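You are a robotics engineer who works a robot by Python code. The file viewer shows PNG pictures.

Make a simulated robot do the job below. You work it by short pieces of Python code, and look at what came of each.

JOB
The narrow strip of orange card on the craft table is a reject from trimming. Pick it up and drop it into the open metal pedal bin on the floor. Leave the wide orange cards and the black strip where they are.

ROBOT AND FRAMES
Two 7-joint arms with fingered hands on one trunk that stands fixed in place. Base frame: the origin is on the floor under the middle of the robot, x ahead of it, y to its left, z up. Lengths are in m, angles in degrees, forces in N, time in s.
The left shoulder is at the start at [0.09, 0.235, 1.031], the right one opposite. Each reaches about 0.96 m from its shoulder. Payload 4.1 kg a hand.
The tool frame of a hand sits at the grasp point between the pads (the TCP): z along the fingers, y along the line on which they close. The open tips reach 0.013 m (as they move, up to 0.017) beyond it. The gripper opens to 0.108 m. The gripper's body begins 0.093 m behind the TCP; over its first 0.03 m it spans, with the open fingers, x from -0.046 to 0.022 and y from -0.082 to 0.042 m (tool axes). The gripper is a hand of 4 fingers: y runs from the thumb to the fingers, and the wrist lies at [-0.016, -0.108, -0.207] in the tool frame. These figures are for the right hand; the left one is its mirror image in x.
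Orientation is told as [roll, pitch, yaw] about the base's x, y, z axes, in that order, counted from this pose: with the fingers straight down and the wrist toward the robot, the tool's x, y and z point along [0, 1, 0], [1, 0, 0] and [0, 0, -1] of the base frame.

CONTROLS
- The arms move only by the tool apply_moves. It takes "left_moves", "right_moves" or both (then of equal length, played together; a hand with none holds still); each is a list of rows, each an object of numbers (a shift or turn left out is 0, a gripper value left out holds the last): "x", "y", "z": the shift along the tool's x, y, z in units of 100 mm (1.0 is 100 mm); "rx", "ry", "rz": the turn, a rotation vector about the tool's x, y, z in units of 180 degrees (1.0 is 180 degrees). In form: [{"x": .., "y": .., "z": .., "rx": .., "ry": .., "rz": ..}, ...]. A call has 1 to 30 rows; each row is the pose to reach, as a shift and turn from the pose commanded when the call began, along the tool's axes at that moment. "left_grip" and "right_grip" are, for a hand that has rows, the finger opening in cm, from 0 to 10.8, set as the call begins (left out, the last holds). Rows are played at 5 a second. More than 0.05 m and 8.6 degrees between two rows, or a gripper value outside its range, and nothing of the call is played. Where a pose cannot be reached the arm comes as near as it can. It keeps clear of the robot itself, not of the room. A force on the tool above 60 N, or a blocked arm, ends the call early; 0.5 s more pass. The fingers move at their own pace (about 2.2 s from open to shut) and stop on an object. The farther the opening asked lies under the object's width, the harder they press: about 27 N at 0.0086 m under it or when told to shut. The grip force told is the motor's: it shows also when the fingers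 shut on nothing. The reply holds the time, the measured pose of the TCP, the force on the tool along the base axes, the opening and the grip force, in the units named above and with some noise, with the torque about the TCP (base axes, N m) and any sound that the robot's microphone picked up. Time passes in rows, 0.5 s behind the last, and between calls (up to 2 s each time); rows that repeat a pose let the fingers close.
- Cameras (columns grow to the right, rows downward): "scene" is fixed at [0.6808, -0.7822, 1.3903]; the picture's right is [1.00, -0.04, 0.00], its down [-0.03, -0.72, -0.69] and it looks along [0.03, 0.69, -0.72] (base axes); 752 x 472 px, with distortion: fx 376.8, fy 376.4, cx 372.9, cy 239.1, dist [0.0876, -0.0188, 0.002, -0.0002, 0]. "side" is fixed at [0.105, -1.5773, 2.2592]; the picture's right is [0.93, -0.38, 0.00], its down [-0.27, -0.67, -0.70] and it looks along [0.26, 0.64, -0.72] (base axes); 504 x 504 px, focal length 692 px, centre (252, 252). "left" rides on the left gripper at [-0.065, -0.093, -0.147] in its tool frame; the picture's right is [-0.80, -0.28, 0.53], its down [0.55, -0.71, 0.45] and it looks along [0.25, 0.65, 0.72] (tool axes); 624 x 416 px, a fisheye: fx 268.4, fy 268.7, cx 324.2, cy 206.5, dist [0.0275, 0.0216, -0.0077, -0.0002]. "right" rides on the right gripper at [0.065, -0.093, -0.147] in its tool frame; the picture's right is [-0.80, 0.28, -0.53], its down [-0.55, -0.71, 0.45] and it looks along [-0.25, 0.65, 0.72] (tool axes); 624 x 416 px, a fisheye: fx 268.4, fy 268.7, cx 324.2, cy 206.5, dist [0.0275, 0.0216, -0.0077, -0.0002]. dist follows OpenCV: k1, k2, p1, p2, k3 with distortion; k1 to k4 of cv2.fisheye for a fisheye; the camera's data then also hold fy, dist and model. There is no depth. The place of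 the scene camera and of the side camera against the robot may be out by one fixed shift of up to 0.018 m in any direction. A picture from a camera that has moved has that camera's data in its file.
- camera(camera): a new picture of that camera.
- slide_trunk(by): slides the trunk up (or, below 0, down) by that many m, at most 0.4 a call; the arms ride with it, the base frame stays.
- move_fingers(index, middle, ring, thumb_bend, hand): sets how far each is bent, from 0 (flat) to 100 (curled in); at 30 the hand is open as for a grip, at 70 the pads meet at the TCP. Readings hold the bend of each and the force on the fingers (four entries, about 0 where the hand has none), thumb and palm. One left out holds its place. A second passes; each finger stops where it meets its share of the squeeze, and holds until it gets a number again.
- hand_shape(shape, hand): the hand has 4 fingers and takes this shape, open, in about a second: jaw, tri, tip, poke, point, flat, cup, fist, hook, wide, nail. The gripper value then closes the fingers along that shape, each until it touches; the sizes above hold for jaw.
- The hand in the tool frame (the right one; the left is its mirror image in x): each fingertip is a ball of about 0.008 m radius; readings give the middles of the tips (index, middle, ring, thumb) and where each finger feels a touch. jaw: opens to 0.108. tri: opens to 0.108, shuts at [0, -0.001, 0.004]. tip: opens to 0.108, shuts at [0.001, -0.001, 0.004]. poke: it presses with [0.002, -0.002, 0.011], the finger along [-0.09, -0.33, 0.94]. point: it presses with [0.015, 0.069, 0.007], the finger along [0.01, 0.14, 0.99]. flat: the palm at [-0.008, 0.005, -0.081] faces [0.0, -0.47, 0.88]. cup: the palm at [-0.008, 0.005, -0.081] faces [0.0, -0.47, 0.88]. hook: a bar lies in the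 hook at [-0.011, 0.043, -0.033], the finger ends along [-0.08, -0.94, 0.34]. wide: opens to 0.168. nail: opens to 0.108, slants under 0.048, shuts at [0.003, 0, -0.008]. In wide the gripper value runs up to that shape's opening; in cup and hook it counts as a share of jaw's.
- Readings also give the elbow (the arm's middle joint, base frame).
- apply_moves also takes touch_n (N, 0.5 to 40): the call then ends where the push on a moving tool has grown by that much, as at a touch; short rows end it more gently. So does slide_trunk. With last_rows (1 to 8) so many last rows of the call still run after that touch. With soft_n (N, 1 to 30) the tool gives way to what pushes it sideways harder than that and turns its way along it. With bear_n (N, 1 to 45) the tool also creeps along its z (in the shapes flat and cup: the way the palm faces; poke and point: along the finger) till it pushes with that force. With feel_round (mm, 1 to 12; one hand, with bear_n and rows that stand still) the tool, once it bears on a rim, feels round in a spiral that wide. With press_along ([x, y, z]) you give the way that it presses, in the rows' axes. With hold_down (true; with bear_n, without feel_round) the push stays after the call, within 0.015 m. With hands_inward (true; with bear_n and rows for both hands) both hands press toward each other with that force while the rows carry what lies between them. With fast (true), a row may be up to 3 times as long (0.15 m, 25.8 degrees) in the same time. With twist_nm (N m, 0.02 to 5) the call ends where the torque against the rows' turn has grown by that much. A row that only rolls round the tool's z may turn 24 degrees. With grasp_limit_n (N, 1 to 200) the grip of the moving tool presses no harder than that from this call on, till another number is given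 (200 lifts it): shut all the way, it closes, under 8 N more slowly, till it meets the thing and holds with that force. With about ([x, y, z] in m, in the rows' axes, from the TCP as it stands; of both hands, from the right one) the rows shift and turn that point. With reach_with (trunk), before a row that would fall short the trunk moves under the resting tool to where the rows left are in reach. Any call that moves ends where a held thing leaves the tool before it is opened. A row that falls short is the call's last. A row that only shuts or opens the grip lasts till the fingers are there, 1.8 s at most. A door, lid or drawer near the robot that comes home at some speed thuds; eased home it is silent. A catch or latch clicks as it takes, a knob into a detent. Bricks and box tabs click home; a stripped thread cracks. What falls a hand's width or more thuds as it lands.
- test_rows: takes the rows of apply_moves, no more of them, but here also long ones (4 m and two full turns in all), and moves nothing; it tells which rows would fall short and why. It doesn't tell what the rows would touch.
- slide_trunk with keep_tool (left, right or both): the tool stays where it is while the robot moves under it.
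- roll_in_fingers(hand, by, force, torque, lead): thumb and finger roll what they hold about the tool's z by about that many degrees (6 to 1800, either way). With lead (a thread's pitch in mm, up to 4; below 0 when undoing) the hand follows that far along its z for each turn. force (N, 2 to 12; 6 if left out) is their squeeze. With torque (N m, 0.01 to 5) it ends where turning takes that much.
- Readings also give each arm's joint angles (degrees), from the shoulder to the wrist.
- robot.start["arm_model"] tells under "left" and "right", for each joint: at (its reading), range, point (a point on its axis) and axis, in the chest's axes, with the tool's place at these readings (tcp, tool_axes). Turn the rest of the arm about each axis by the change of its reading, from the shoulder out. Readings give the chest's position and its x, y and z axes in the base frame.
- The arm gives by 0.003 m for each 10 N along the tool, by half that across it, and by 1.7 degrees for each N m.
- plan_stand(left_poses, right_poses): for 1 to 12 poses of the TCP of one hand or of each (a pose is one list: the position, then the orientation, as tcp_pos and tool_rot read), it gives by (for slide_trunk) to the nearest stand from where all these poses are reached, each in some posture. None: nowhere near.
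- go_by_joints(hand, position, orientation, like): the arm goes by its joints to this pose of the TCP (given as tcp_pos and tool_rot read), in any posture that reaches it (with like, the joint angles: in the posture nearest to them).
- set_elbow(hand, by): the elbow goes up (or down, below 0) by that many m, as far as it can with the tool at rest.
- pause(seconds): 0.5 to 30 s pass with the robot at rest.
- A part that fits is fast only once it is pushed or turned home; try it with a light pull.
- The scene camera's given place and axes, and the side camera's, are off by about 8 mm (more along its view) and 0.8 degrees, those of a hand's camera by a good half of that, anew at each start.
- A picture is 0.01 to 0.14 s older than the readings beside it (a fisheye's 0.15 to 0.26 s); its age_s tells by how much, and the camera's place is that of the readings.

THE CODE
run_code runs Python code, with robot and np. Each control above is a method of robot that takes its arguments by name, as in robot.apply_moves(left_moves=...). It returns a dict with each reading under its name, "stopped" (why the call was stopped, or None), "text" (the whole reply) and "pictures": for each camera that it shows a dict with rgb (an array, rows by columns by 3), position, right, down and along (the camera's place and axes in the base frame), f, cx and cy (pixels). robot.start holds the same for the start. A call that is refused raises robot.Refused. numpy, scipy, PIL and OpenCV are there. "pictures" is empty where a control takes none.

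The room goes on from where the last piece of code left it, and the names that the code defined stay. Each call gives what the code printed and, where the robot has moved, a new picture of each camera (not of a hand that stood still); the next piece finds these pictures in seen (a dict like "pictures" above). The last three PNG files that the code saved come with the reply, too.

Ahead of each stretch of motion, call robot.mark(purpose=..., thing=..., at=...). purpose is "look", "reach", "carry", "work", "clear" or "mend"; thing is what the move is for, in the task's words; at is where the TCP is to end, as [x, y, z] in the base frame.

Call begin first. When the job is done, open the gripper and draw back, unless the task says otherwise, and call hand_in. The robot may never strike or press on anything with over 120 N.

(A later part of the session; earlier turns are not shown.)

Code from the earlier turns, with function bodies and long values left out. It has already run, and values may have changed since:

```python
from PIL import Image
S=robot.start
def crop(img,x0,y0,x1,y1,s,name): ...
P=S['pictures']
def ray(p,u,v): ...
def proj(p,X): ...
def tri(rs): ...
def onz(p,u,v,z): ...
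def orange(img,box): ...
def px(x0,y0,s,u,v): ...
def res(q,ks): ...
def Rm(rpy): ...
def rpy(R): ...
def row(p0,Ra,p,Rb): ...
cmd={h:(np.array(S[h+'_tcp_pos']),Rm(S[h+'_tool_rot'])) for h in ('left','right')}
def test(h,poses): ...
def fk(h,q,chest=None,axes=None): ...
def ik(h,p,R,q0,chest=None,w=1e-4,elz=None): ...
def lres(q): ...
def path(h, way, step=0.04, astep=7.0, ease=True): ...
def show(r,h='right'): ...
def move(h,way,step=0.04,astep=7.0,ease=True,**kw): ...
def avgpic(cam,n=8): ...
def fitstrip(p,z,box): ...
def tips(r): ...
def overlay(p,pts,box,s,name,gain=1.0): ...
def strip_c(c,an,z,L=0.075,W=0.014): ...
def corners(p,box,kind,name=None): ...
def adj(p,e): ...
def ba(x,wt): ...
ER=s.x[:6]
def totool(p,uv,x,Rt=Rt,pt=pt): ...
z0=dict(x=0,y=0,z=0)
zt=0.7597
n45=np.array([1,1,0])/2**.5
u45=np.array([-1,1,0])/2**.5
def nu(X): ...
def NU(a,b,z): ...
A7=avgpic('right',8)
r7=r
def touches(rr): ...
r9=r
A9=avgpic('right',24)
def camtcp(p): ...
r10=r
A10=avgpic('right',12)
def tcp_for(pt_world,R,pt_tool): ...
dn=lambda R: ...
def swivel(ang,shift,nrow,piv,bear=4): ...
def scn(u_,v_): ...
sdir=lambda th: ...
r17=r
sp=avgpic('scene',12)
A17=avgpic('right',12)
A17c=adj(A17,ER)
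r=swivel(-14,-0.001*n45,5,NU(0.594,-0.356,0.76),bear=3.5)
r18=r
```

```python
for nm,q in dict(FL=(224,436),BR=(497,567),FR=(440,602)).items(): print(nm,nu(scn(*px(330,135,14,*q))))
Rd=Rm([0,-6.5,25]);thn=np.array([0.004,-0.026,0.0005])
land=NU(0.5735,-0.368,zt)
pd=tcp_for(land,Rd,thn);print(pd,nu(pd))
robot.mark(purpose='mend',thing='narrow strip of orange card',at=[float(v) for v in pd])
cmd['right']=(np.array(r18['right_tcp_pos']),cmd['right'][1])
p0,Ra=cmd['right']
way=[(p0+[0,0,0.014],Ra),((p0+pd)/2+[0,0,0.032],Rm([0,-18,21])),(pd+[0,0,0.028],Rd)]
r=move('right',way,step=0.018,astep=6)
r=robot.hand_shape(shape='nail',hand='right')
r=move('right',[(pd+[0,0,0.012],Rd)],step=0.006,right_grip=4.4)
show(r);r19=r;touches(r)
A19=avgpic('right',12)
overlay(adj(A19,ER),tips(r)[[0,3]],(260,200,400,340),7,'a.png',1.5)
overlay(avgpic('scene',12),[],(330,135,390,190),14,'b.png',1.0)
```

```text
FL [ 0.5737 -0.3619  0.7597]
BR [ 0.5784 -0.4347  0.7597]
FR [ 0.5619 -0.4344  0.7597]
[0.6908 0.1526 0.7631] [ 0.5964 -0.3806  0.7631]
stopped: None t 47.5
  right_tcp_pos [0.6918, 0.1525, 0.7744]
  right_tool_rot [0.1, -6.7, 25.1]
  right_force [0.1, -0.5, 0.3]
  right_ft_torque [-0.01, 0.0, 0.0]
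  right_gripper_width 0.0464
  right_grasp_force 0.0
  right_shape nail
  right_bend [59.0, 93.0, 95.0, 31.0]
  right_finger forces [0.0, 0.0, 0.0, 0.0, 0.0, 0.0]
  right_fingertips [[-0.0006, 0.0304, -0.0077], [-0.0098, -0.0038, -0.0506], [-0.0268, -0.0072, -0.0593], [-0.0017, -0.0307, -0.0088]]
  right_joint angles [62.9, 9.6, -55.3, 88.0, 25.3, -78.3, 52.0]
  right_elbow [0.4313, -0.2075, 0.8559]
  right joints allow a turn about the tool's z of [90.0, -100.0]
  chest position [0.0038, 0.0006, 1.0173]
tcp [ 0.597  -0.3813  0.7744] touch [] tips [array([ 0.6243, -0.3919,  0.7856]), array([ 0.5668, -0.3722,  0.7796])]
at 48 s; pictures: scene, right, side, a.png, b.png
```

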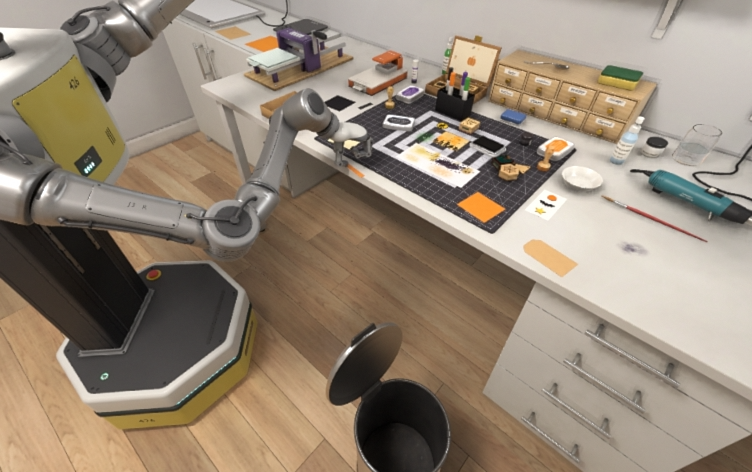

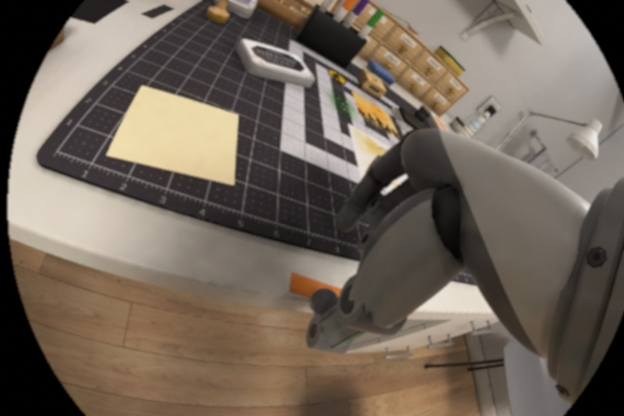

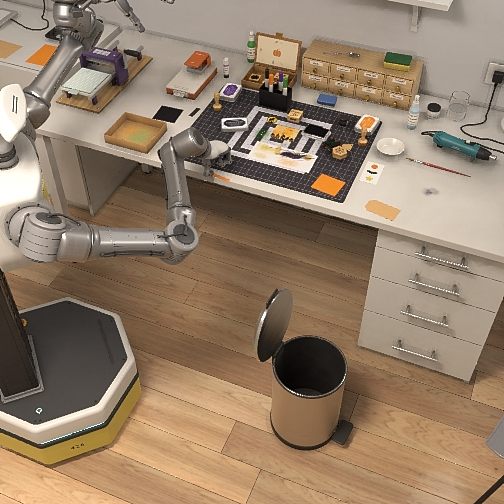

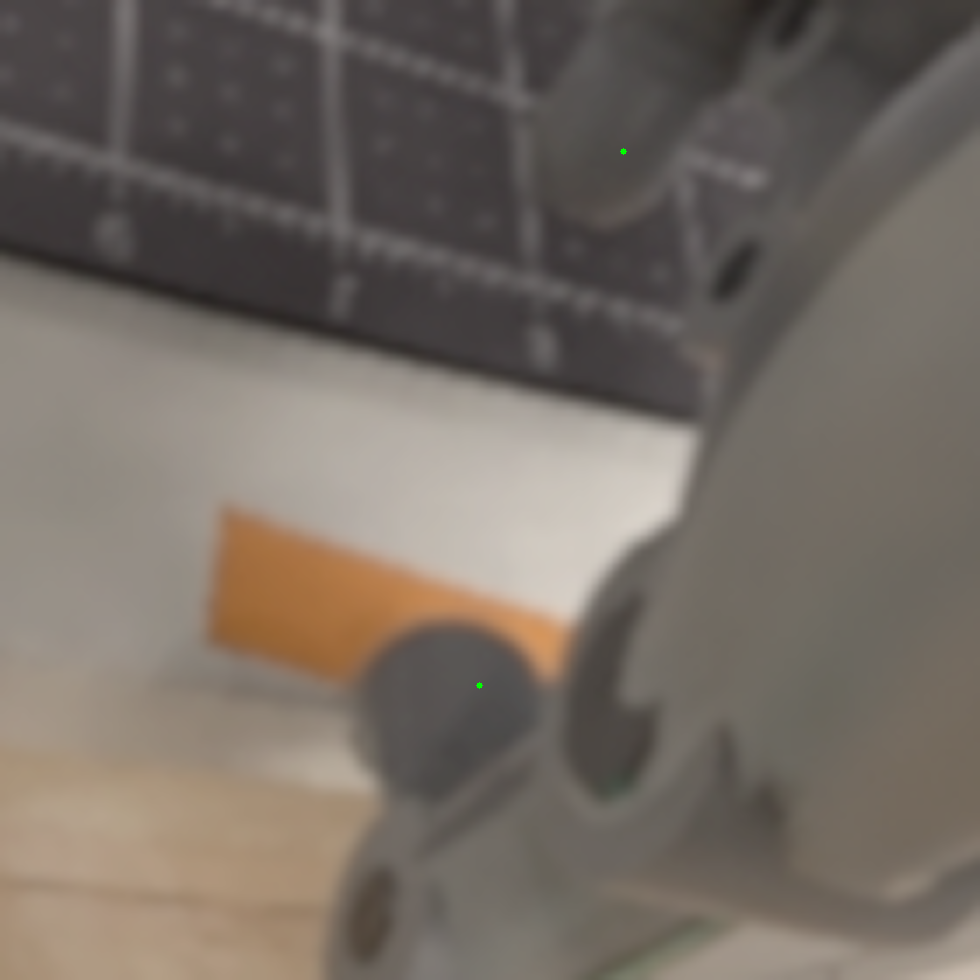

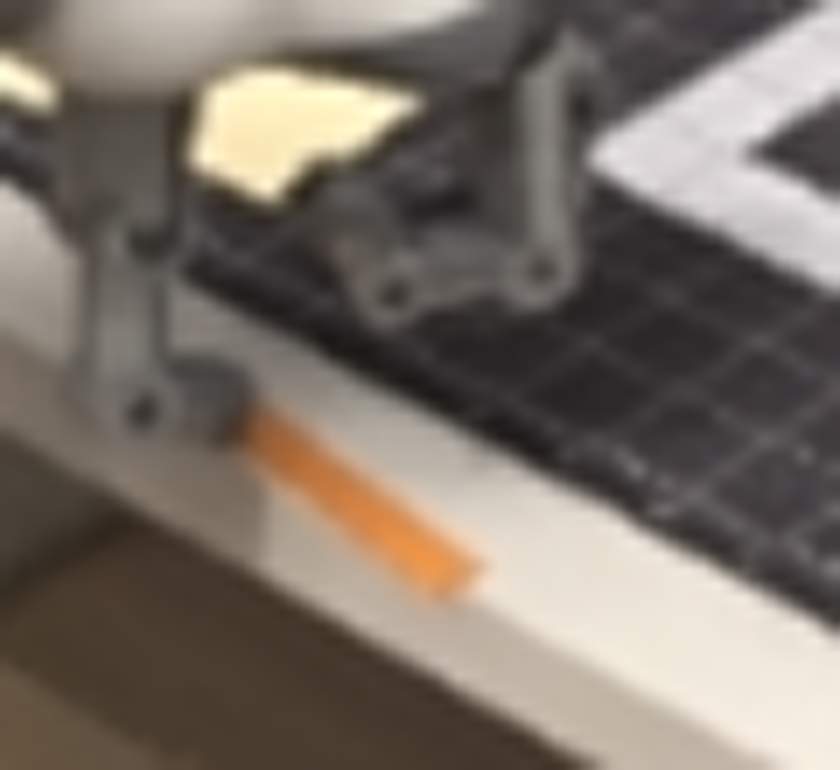

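```python
A19c=adj(A19,ER)
for nm,q in dict(BL=(224,503),FL=(206,643),F2=(345,692),B2=(570,628),m1=(5,255),m2=(350,347),m3=(695,428),e1=(170,680),e2=(340,706)).items():
    print(nm,nu(onz(A19c,*px(260,200,7,*q),zt)))
Rt=Rm(r19['right_tool_rot']);pt=np.array(r19['right_tcp_pos'])
for x in (0.004,0.007): print('knuckle',totool(A19c,px(260,200,7,372,915),x,Rt,pt))
print(nu(camtcp(A19)))
im=A19['rgb'][270:320,260:330].astype(float);im=np.clip((im-70)/(150-70),0,1)*255
Image.fromarray(im.astype(np.uint8)).resize((980,700),Image.BICUBIC).save('a.png')
```

```text
BL [ 0.5891 -0.3586  0.7597]
FL [ 0.5748 -0.3565  0.7597]
F2 [ 0.5719 -0.3711  0.7597]
B2 [ 0.5821 -0.3988  0.7597]
m1 [ 0.61   -0.3352  0.7597]
m2 [ 0.6095 -0.3737  0.7597]
m3 [ 0.6095 -0.4208  0.7597]
e1 [ 0.5707 -0.3528  0.7597]
e2 [ 0.5705 -0.3704  0.7597]
knuckle [ 0.004  -0.0547 -0.0142]
knuckle [ 0.007  -0.0565 -0.0202]
[ 0.5961 -0.381   0.7747]
at 48 s; pictures: a.png
```

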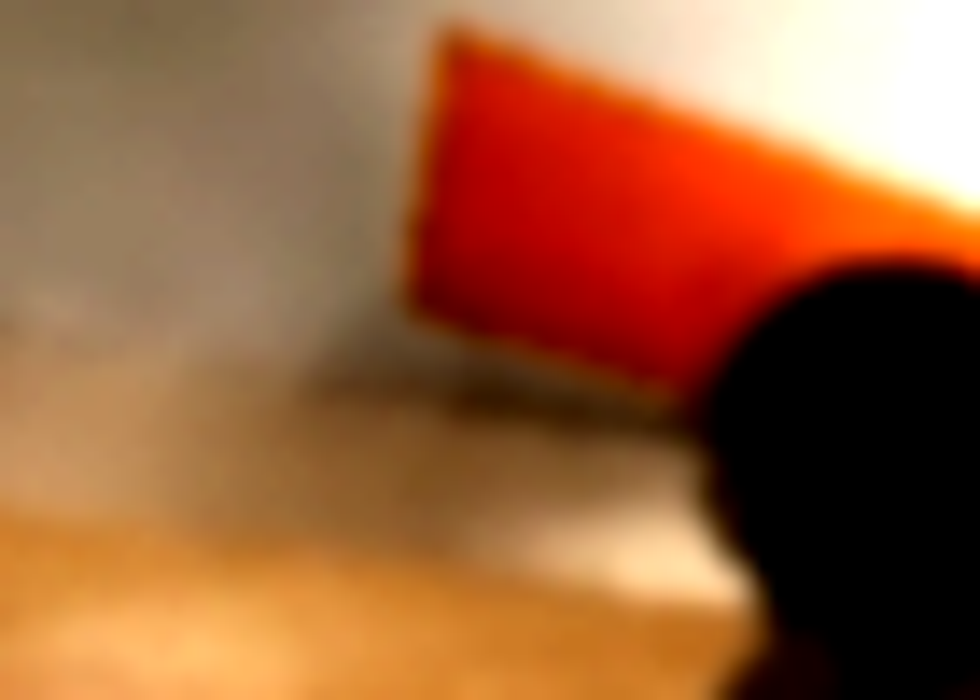

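```python
def tooltip(A,rr,uv,z):
    p=adj(A,ER);M=np.array([A['right'],A['down'],A['along']]).T
    Mt=np.array([P['right'][k] for k in('right','down','along')]).T
    Rr=M@np.linalg.inv(Mt)@Rm(S['right_tool_rot']);pp=camtcp(A)
    o,d=ray(p,*uv);o=Rr.T@(o-pp);d=Rr.T@d;X=o+d*(z-o[2])/d[2];return X,nu(pp+Rr@X)
print('A9',tooltip(A9,r9,px(270,200,8,485,522),-0.0088),r9['right_fingertips'][3])
print('A7',tooltip(A7,r7,px(270,200,8,472,575),-0.0088),r7['right_fingertips'][3])
print('A10',tooltip(A10,r10,px(270,200,8,485,478),-0.0088),r10['right_fingertips'][3])
print('A19',tooltip(A19,r19,px(260,200,7,448,712),-0.0088),r19['right_fingertips'][3])
overlay(A19,[],(305,275,350,320),20,'a.png',1.8)
overlay(A9,[],(308,245,353,290),20,'b.png',1.8)
```

```text
A9 (array([ 0.0037, -0.0093, -0.0088]), array([ 0.575 , -0.3989,  0.7696])) [0.0024, -0.0119, -0.0089]
A7 (array([ 0.0034, -0.0141, -0.0088]), array([ 0.57  , -0.399 ,  0.7717])) [0.0017, -0.0149, -0.0093]
A10 (array([ 0.0049, -0.0058, -0.0088]), array([ 0.5785, -0.3971,  0.7695])) [0.0024, -0.0073, -0.0081]
A19 (array([ 0.0005, -0.0334, -0.0088]), array([ 0.5641, -0.3689,  0.7794])) [-0.0017, -0.0307, -0.0088]
at 48 s; pictures: a.png, b.png
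```

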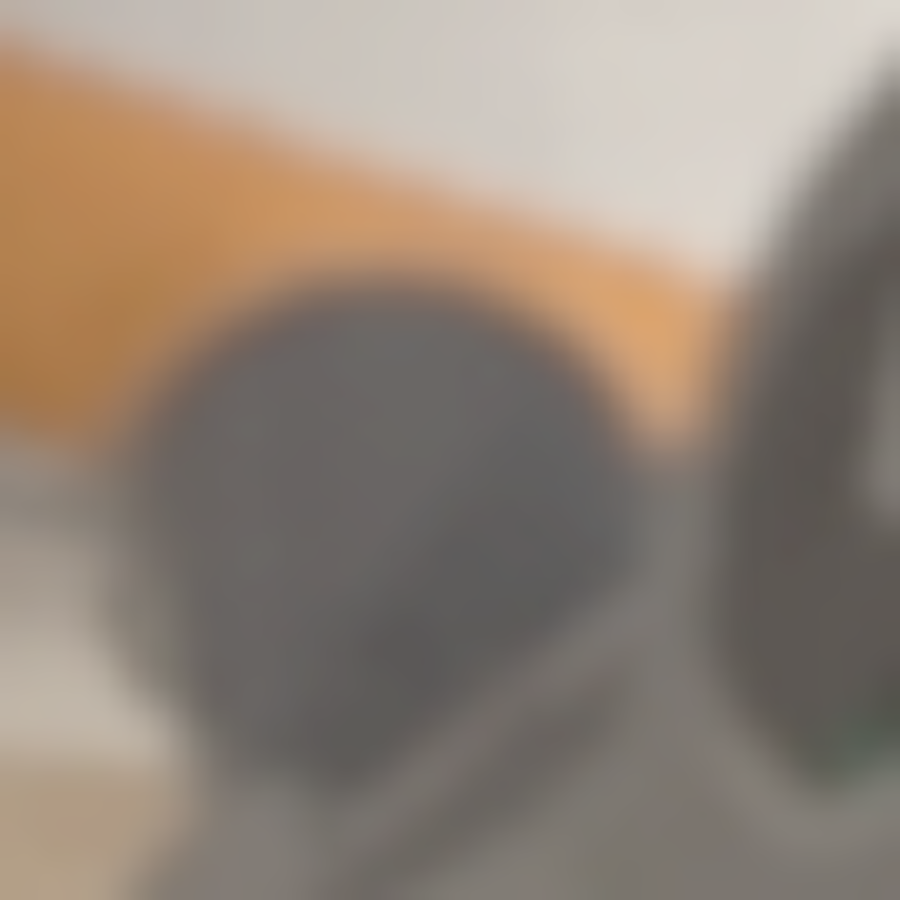

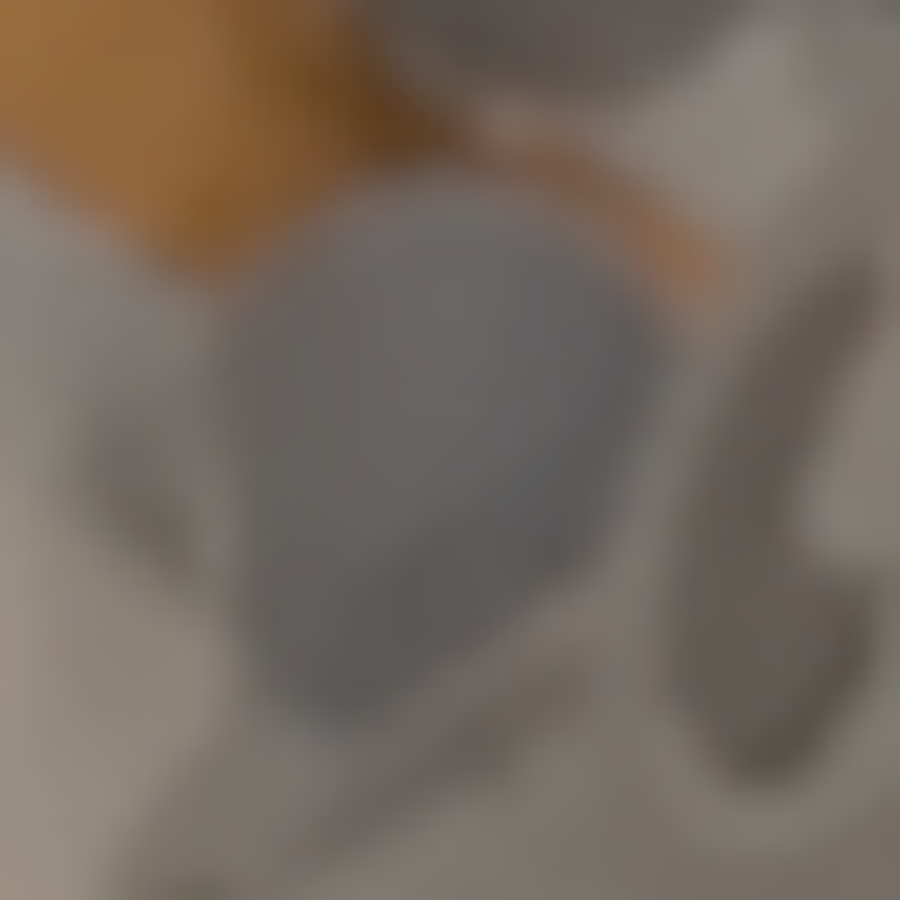

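```python
thn=np.array([0.0048,-0.0268,0.0])
cur=np.array(r19['right_tcp_pos']);cmd['right']=(cur,Rd)
print(nu(cur+Rd@thn))
Rd2=Rm([0,-5.6,25])
tg=tcp_for(NU(0.5727,-0.3625,zt+0.0035),Rd2,thn)
r=move('right',[(tg,Rd2)],step=0.005,ease=False)
r=robot.apply_moves(right_moves=[z0]*6,bear_n=3,press_along=dn(Rd2))
cmd['right']=(np.array(r['right_tcp_pos']),Rd2);show(r);touches(r);r20=r
A20=avgpic('right',12)
overlay(A20,[],(270,240,370,330),10,'a.png',1.6)
```

```text
[ 0.5736 -0.3677  0.7714]
stopped: None t 50.0
  right_tcp_pos [0.6859, 0.1552, 0.763]
  right_tool_rot [0.0, -5.5, 25.0]
  right_force [-1.0, -0.8, 2.0]
  right_mean force [-0.18, -0.33, 1.69]
  right_ft_torque [0.0, 0.07, 0.01]
  right_gripper_width 0.0433
  right_grasp_force 0.1
  right_shape nail
  right_bend [60.0, 93.0, 95.0, 30.0]
  right_finger forces [0.0, 0.1, 0.1, 0.0, 3.1, 0.0]
  right_fingertips [[0.0009, 0.0291, -0.0071], [-0.0098, -0.0038, -0.0506], [-0.0269, -0.0067, -0.0603], [-0.001, -0.03, -0.0087]]
  right_touch [None, None, None, [0.0052, -0.0257, 0.0004]]
  right_joint angles [62.6, 8.8, -55.7, 86.9, 25.7, -78.5, 51.9]
  right_elbow [0.4294, -0.2053, 0.8556]
  right joints allow a turn about the tool's z of [80.0, -100.0]
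  chest position [0.0035, 0.0005, 1.0173]
tcp [ 0.5947 -0.3753  0.763 ] touch [array([ 0.5725, -0.3616,  0.7601])] tips [array([ 0.6216, -0.3841,  0.7729]), array([ 0.5656, -0.3657,  0.7688])]
at 50 s; pictures: scene, right, side, a.png
```

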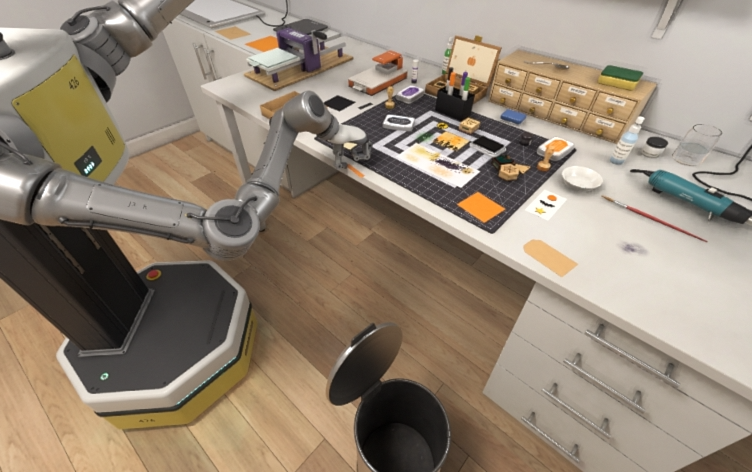

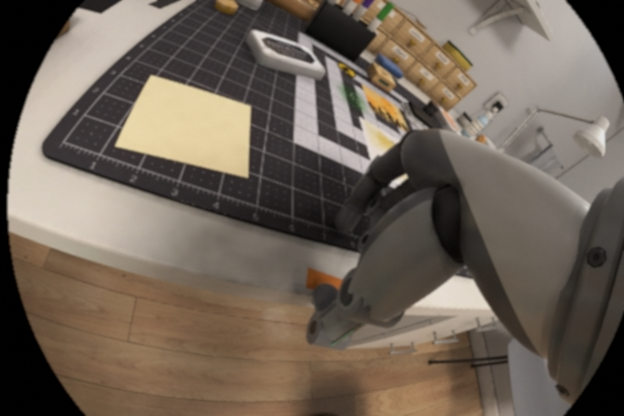

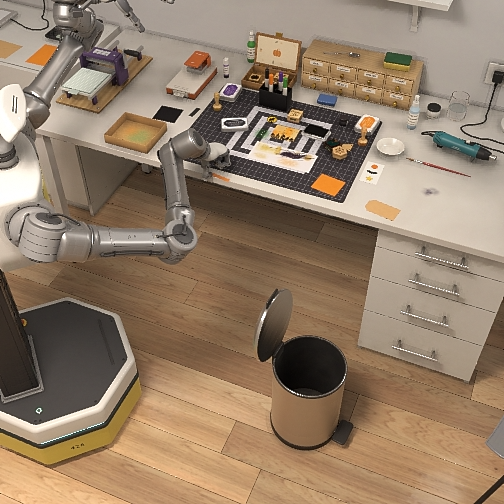

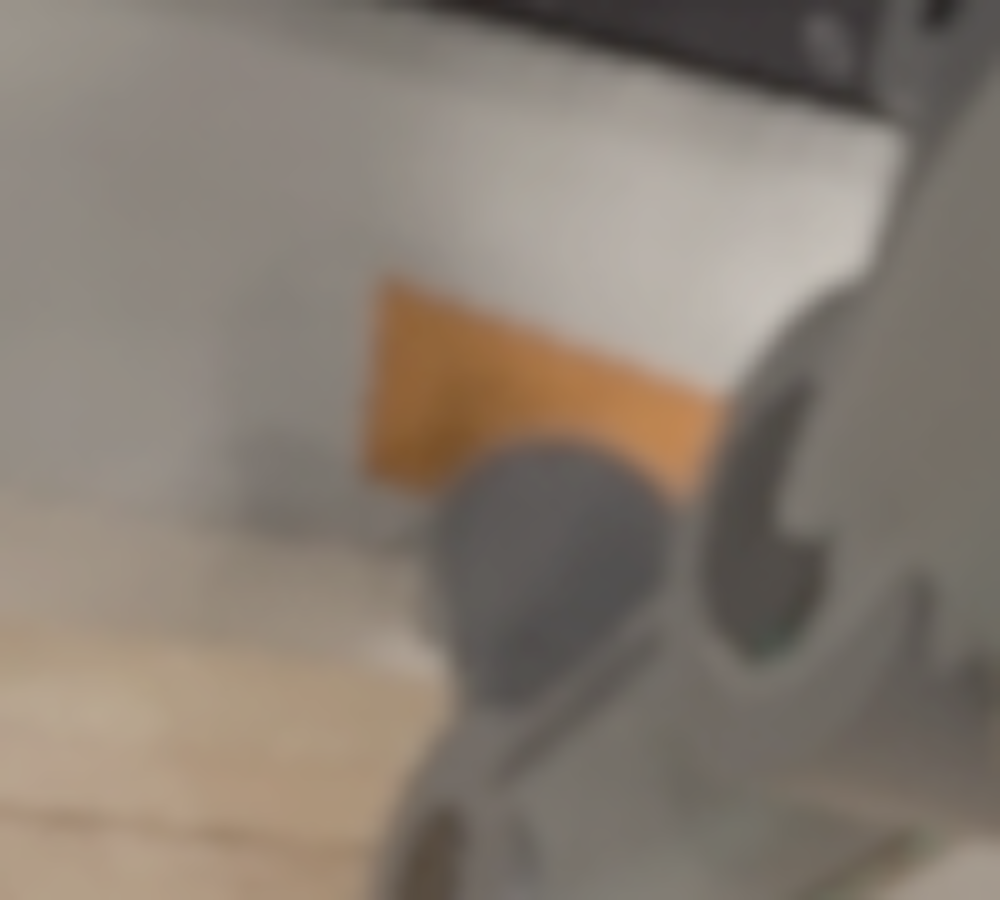

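```python
sh=0.0215*n45-0.006*u45
robot.mark(purpose='work',thing='narrow strip of orange card',at=[float(v) for v in cmd['right'][0]+sh])
r=swivel(0,sh,8,cmd['right'][0],bear=3);show(r);touches(r);r21=r
A21=avgpic('right',12)
overlay(A21,[],(270,240,370,330),10,'a.png',1.6)
overlay(avgpic('scene',12),[],(330,135,390,190),14,'b.png',1.0)
```

```text
stopped: None t 52.1
  right_tcp_pos [0.7065, 0.1666, 0.7646]
  right_tool_rot [0.0, -5.5, 25.0]
  right_force [-1.8, -1.3, 3.6]
  right_ft_torque [-0.04, 0.12, 0.04]
  right_gripper_width 0.0442
  right_grasp_force 0.1
  right_shape nail
  right_bend [60.0, 93.0, 95.0, 29.0]
  right_finger forces [0.0, 0.0, 0.0, 0.1, 4.4, 0.0]
  right_fingertips [[0.0009, 0.0291, -0.0071], [-0.0098, -0.0038, -0.0506], [-0.0269, -0.0067, -0.0603], [-0.0017, -0.0311, -0.0087]]
  right_touch [None, None, None, [0.0019, -0.0281, 0.0008]]
  right_joint angles [64.7, 7.0, -55.5, 81.0, 26.8, -75.7, 50.5]
  right_elbow [0.4291, -0.1882, 0.865]
  right joints allow a turn about the tool's z of [80.0, -90.0]
  chest position [0.0037, 0.0007, 1.0174]
tcp [ 0.6174 -0.3818  0.7646] touch [array([ 0.5918, -0.3704,  0.7611])] tips [array([ 0.6443, -0.3906,  0.7745]), array([ 0.5869, -0.3725,  0.7703])]
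at 52 s; pictures: scene, right, side, a.png, b.png
```

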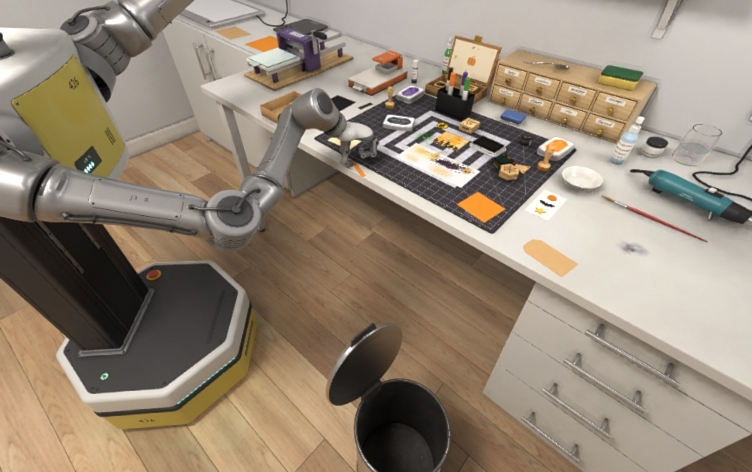

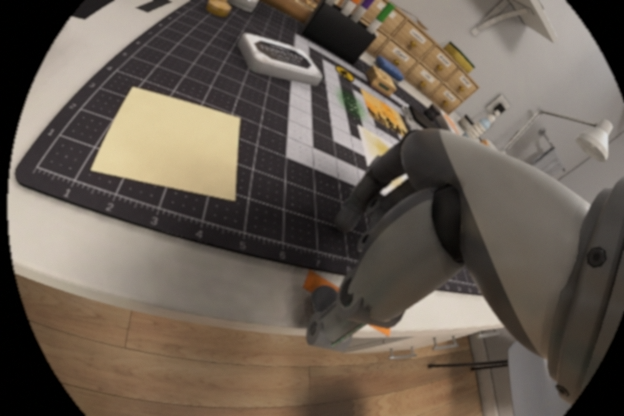

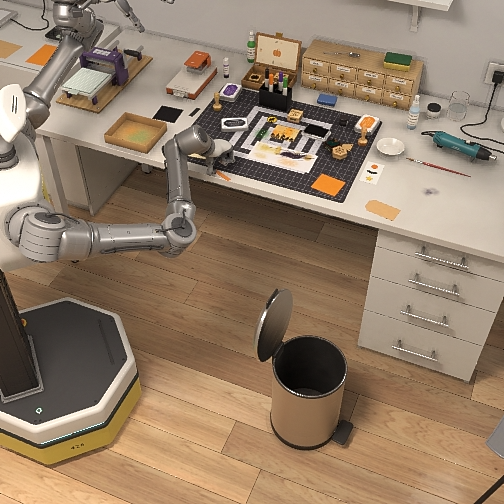

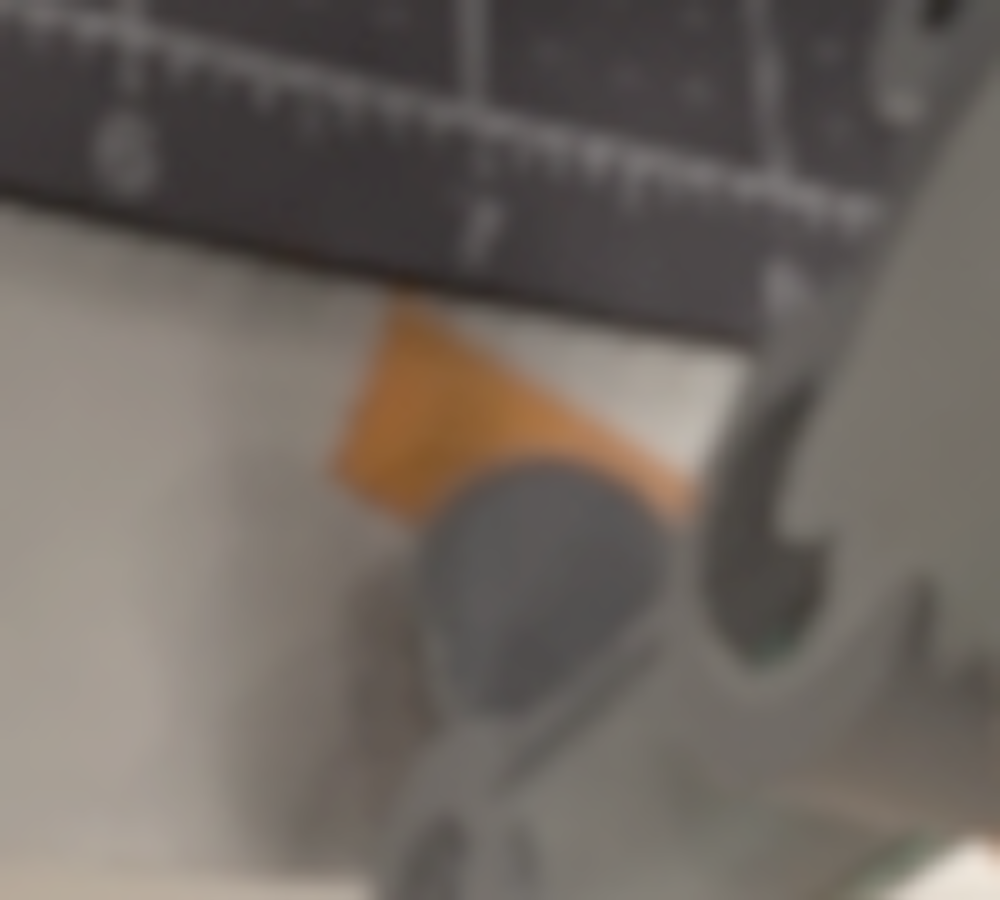

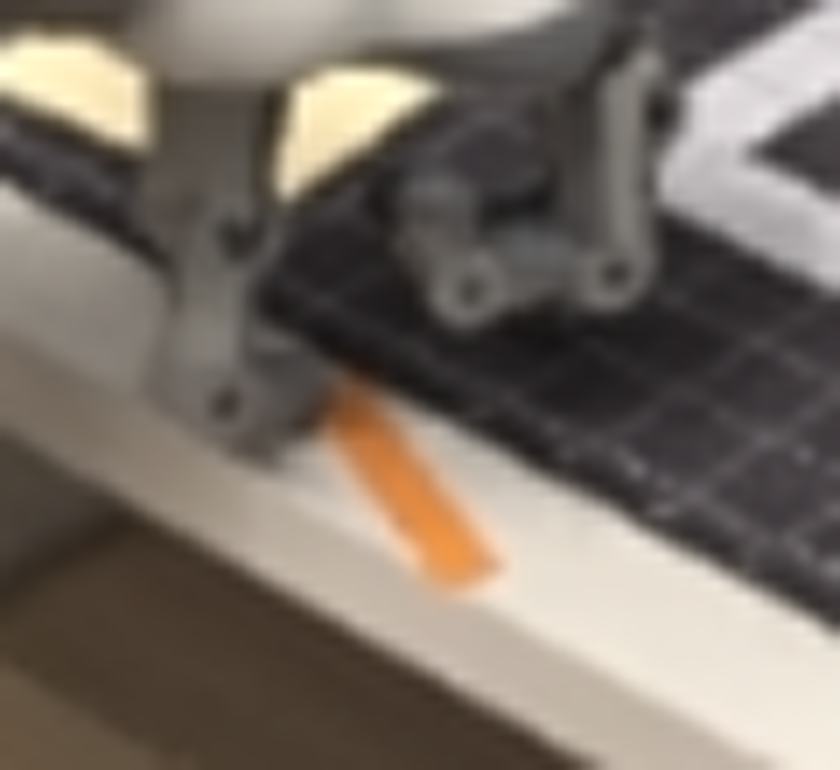

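```python
A21c=adj(A21,ER)
for nm,q in dict(BL=(400,284),FL=(330,475),F2=(415,530),B2=(695,490),m1=(5,205),m3=(745,352)).items():
    print(nm,nu(onz(A21c,*px(270,240,10,*q),zt)))
for nm,q in dict(BL=(352,378),BR=(505,570),FR=(448,600),F2=(325,435)).items(): print(nm,nu(scn(*px(330,135,14,*q))))
overlay(A21,[],(355,305,415,350),14,'a.png',1.4)
```

```text
BL [ 0.6095 -0.3678  0.7597]
FL [ 0.5956 -0.3622  0.7597]
F2 [ 0.5928 -0.3682  0.7597]
B2 [ 0.5983 -0.3904  0.7597]
m1 [ 0.6093 -0.34    0.7597]
m3 [ 0.6093 -0.3959  0.7597]
BL [ 0.6071 -0.3668  0.7597]
BR [ 0.5788 -0.4366  0.7597]
FR [ 0.5635 -0.4351  0.7597]
F2 [ 0.5882 -0.3771  0.7597]
at 52 s; pictures: a.png
```

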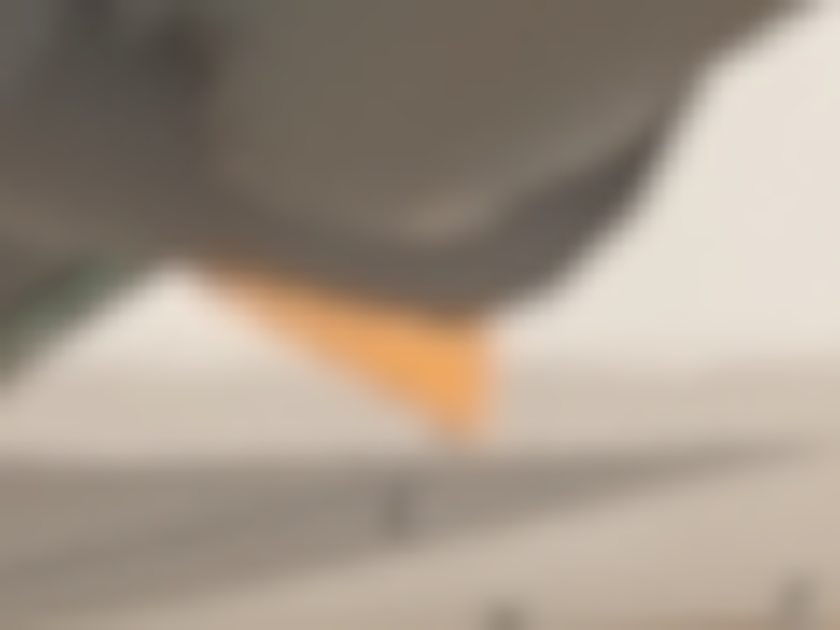

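```python
ixn=np.array([0.0045,0.026,0.001]);Re=Rm([0,0,22])
land=NU(0.5935,-0.4115,zt)
pe=tcp_for(land,Re,ixn)
robot.mark(purpose='reach',thing='narrow strip of orange card',at=[float(v) for v in pe])
p0,Ra=cmd['right']
way=[(p0-0.003*n45+[0,0,0.009],Ra),((p0+pe)/2+[0,0,0.014],Rm([0,-3,23.5])),(pe+[0,0,0.007],Re)]
r=move('right',way,step=0.014)
cur=np.array(r['right_tcp_pos']);print(nu(cur+Re@ixn))
cmd['right']=(cur,Re)
r=robot.apply_moves(right_moves=[z0]*6,bear_n=3)
cmd['right']=(np.array(r['right_tcp_pos']),Re);show(r);touches(r);r22=r
A22=avgpic('right',12)
overlay(A22,[],(270,170,390,290),8,'a.png',1.6)
overlay(avgpic('scene',12),[],(330,135,390,190),14,'b.png',1.0)
```

```text
[ 0.5932 -0.4102  0.7649]
stopped: None t 55.3
  right_tcp_pos [0.6879, 0.1161, 0.7613]
  right_tool_rot [0.0, -0.2, 22.1]
  right_force [0.6, 0.5, 2.6]
  right_mean force [-0.06, -0.08, 0.77]
  right_ft_torque [0.01, -0.06, 0.03]
  right_gripper_width 0.0438
  right_grasp_force 0.0
  right_shape nail
  right_bend [60.0, 93.0, 95.0, 30.0]
  right_finger forces [2.9, 0.1, 0.0, 0.1, 0.1, 0.0]
  right_fingertips [[0.0012, 0.0294, -0.0084], [-0.0098, -0.0038, -0.0506], [-0.0269, -0.0067, -0.0603], [-0.001, -0.0304, -0.0094]]
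  right_touch [[0.0039, 0.0276, 0.0009], None, None, None]
  right_joint angles [61.9, 11.3, -52.9, 88.6, 29.8, -83.9, 50.8]
  right_elbow [0.4314, -0.2212, 0.8542]
  right joints allow a turn about the tool's z of [80.0, -100.0]
  chest position [0.0051, 0.0005, 1.0198]
tcp [ 0.5685 -0.4043  0.7613] touch [array([ 0.5955, -0.4115,  0.7605])] tips [array([ 0.596 , -0.4146,  0.7698]), array([ 0.5401, -0.3934,  0.7706])]
at 55 s; pictures: scene, right, side, a.png, b.png
```

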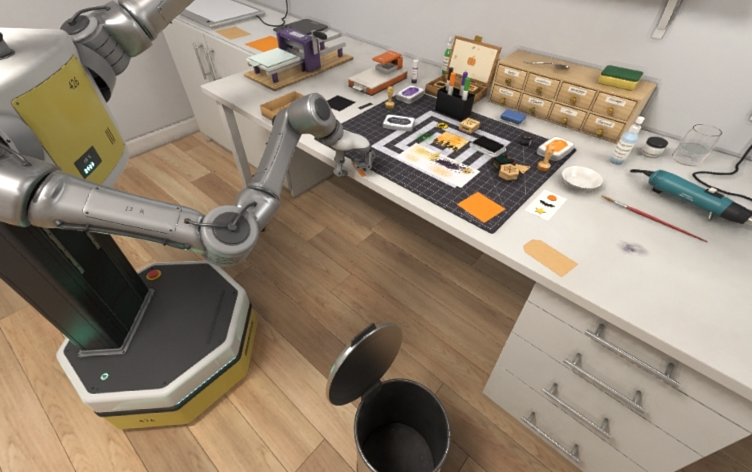

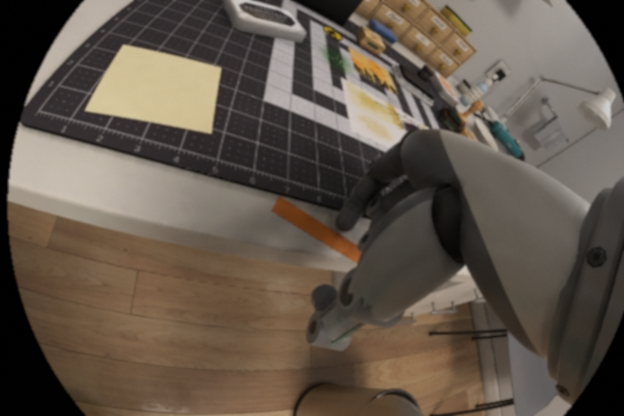

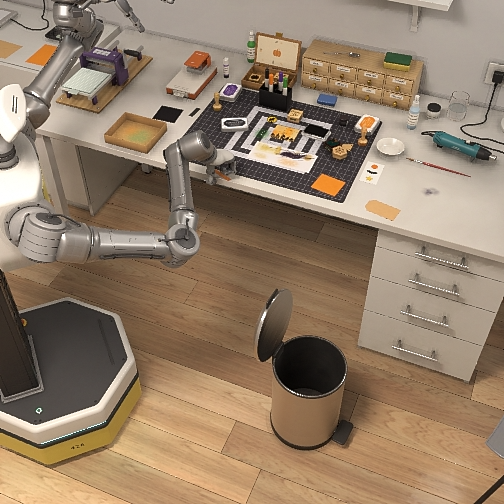

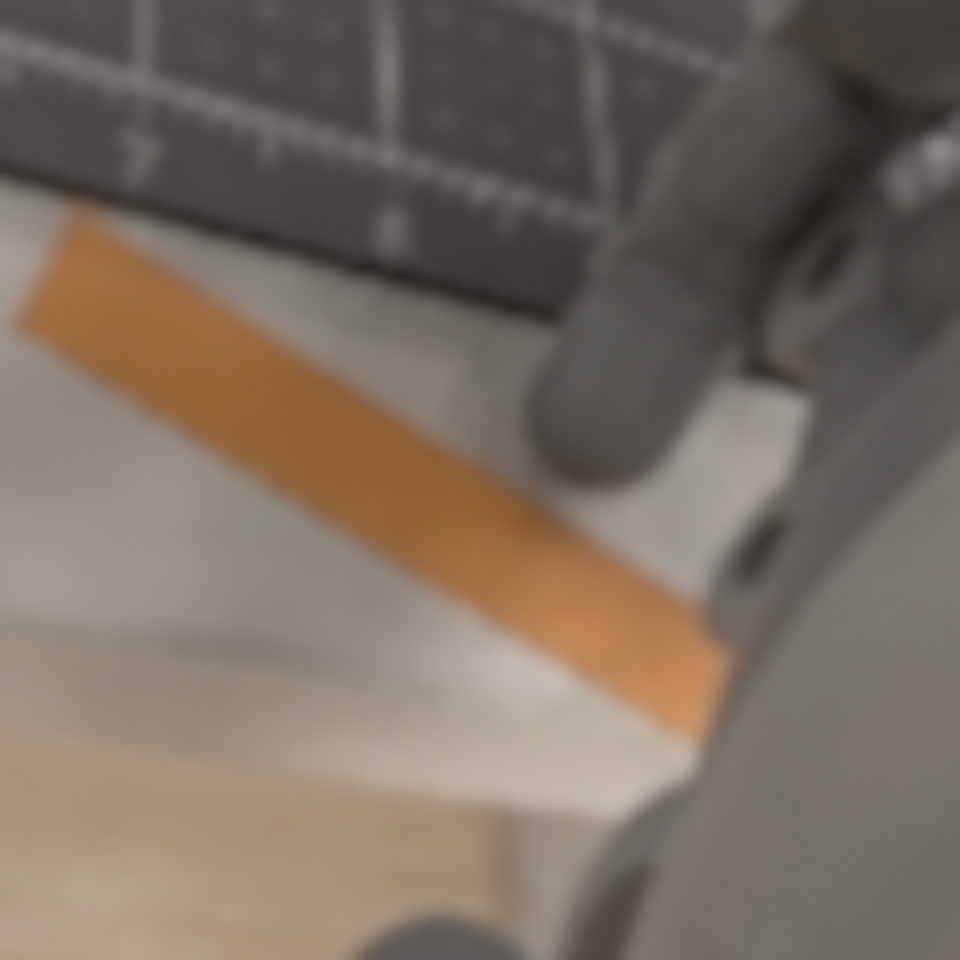

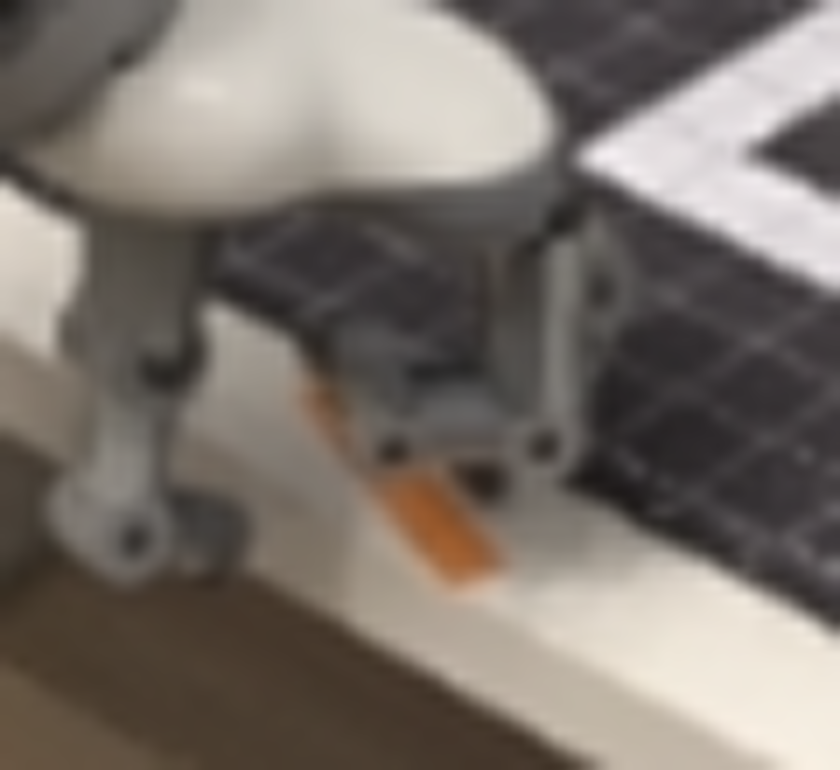

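```python
sh=-0.0145*n45+0.006*u45
robot.mark(purpose='work',thing='narrow strip of orange card',at=[float(v) for v in cmd['right'][0]-0.02*n45+0.011*u45])
r=swivel(0,sh,6,cmd['right'][0],bear=3);show(r);touches(r);r23=r
A23=avgpic('right',12)
overlay(A23,[],(270,170,390,290),8,'a.png',1.6)
overlay(avgpic('scene',12),[],(330,135,390,190),14,'b.png',1.0)
```

```text
stopped: None t 57.0
  right_tcp_pos [0.6748, 0.1087, 0.7612]
  right_tool_rot [0.0, -0.3, 22.0]
  right_force [2.1, -0.2, 3.2]
  right_ft_torque [0.04, -0.07, -0.01]
  right_gripper_width 0.0444
  right_grasp_force 0.1
  right_shape nail
  right_bend [60.0, 93.0, 95.0, 30.0]
  right_finger forces [3.1, 0.0, 0.0, 0.0, 0.1, 0.0]
  right_fingertips [[-0.0004, 0.0294, -0.0082], [-0.0098, -0.0038, -0.0506], [-0.0269, -0.0067, -0.0603], [-0.001, -0.0304, -0.0094]]
  right_touch [[0.004, 0.0274, 0.0012], None, None, None]
  right_joint angles [60.5, 12.2, -52.9, 92.4, 29.1, -85.9, 51.7]
  right_elbow [0.43, -0.2288, 0.8491]
  right joints allow a turn about the tool's z of [60.0, -110.0]
  chest position [0.0052, 0.0006, 1.0197]
tcp [ 0.554  -0.4003  0.7612] touch [array([ 0.5808, -0.4073,  0.7601])] tips [array([ 0.5809, -0.4121,  0.7696]), array([ 0.5256, -0.3893,  0.7704])]
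at 57 s; pictures: scene, right, side, a.png, b.png
```

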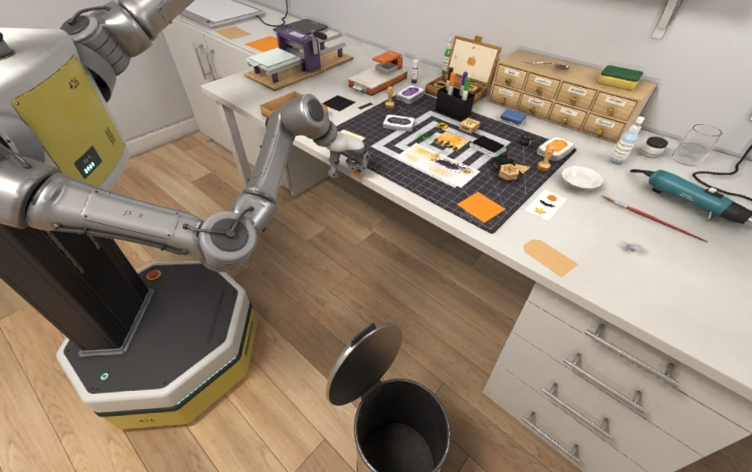

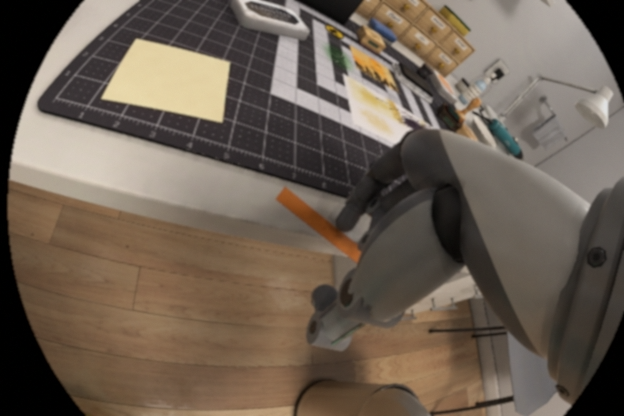

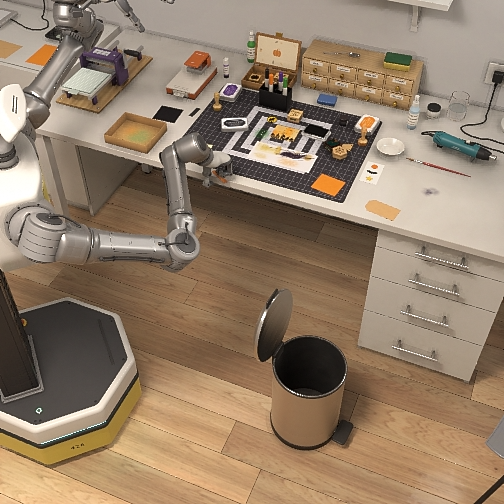

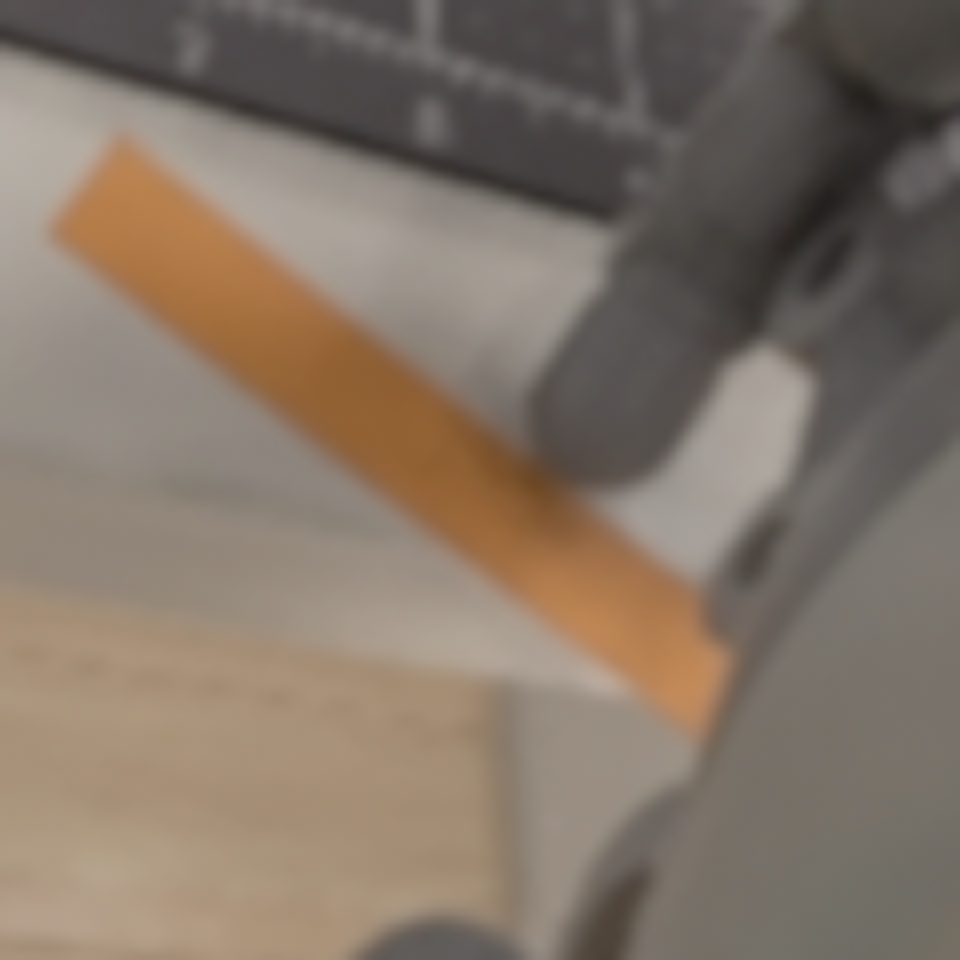

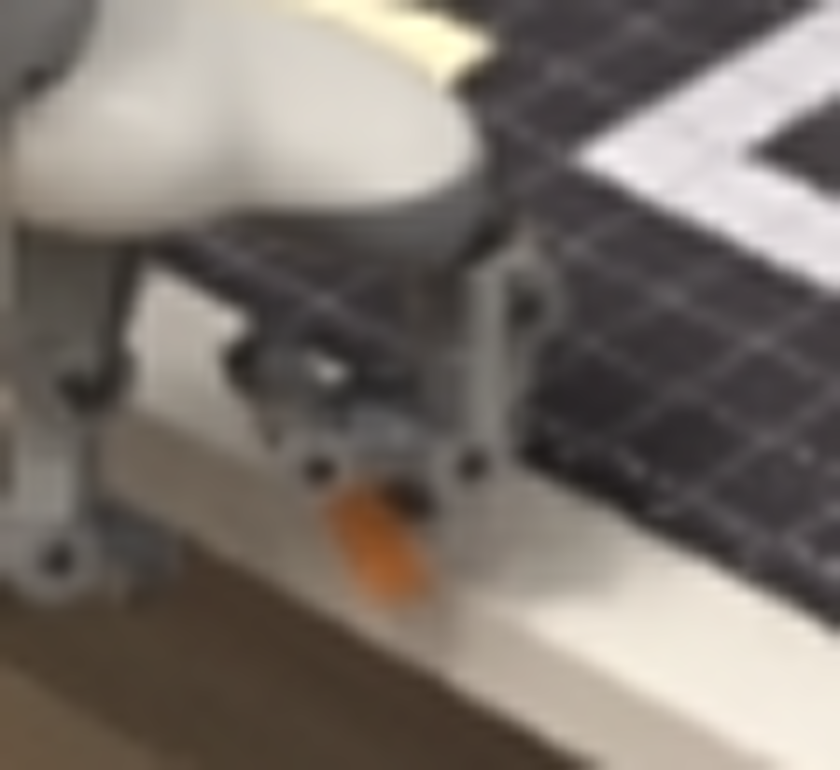

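```python
A23c=adj(A23,ER)
Q={nm:nu(onz(A23c,*px(270,170,8,*q),zt)) for nm,q in dict(BL=(124,128),FL=(46,233),F2=(698,745),B2=(705,598),B1=(480,422),m1=(5,48),m3=(608,228),e1=(30,455),e2=(300,520)).items()}
for k in Q: print(k,Q[k])
def spose(BL,FL,F2,B2):
    d1=(F2-FL)[:2];d2=(B2-BL)[:2];d=d1/np.linalg.norm(d1)+d2/np.linalg.norm(d2);d/=np.linalg.norm(d)
    Lc=(BL+FL)[:2]/2;return np.degrees(np.arctan2(-d[0],-d[1])),Lc,Lc+0.0375*d,Lc+0.075*d
print(spose(Q['BL'],Q['FL'],Q['F2'],Q['B2']))
for nm,q in dict(BR=(435,590),FR=(385,615)).items(): print(nm,nu(scn(*px(330,135,14,*q))))
```

```text
BL [ 0.6041 -0.3665  0.7597]
FL [ 0.5912 -0.3594  0.7597]
F2 [ 0.5542 -0.4243  0.7597]
B2 [ 0.5693 -0.4272  0.7597]
B1 [ 0.5828 -0.4027  0.7597]
m1 [ 0.6091 -0.3547  0.7597]
m3 [ 0.6087 -0.4204  0.7597]
e1 [ 0.5702 -0.3587  0.7597]
e2 [ 0.5693 -0.3834  0.7597]
(np.float64(29.774840159279808), array([ 0.5977, -0.363 ]), array([ 0.579 , -0.3955]), array([ 0.5604, -0.4281]))
BR [ 0.5642 -0.4309  0.7597]
FR [ 0.5513 -0.4293  0.7597]
at 57 s; pictures: none, as the robot has not moved
```

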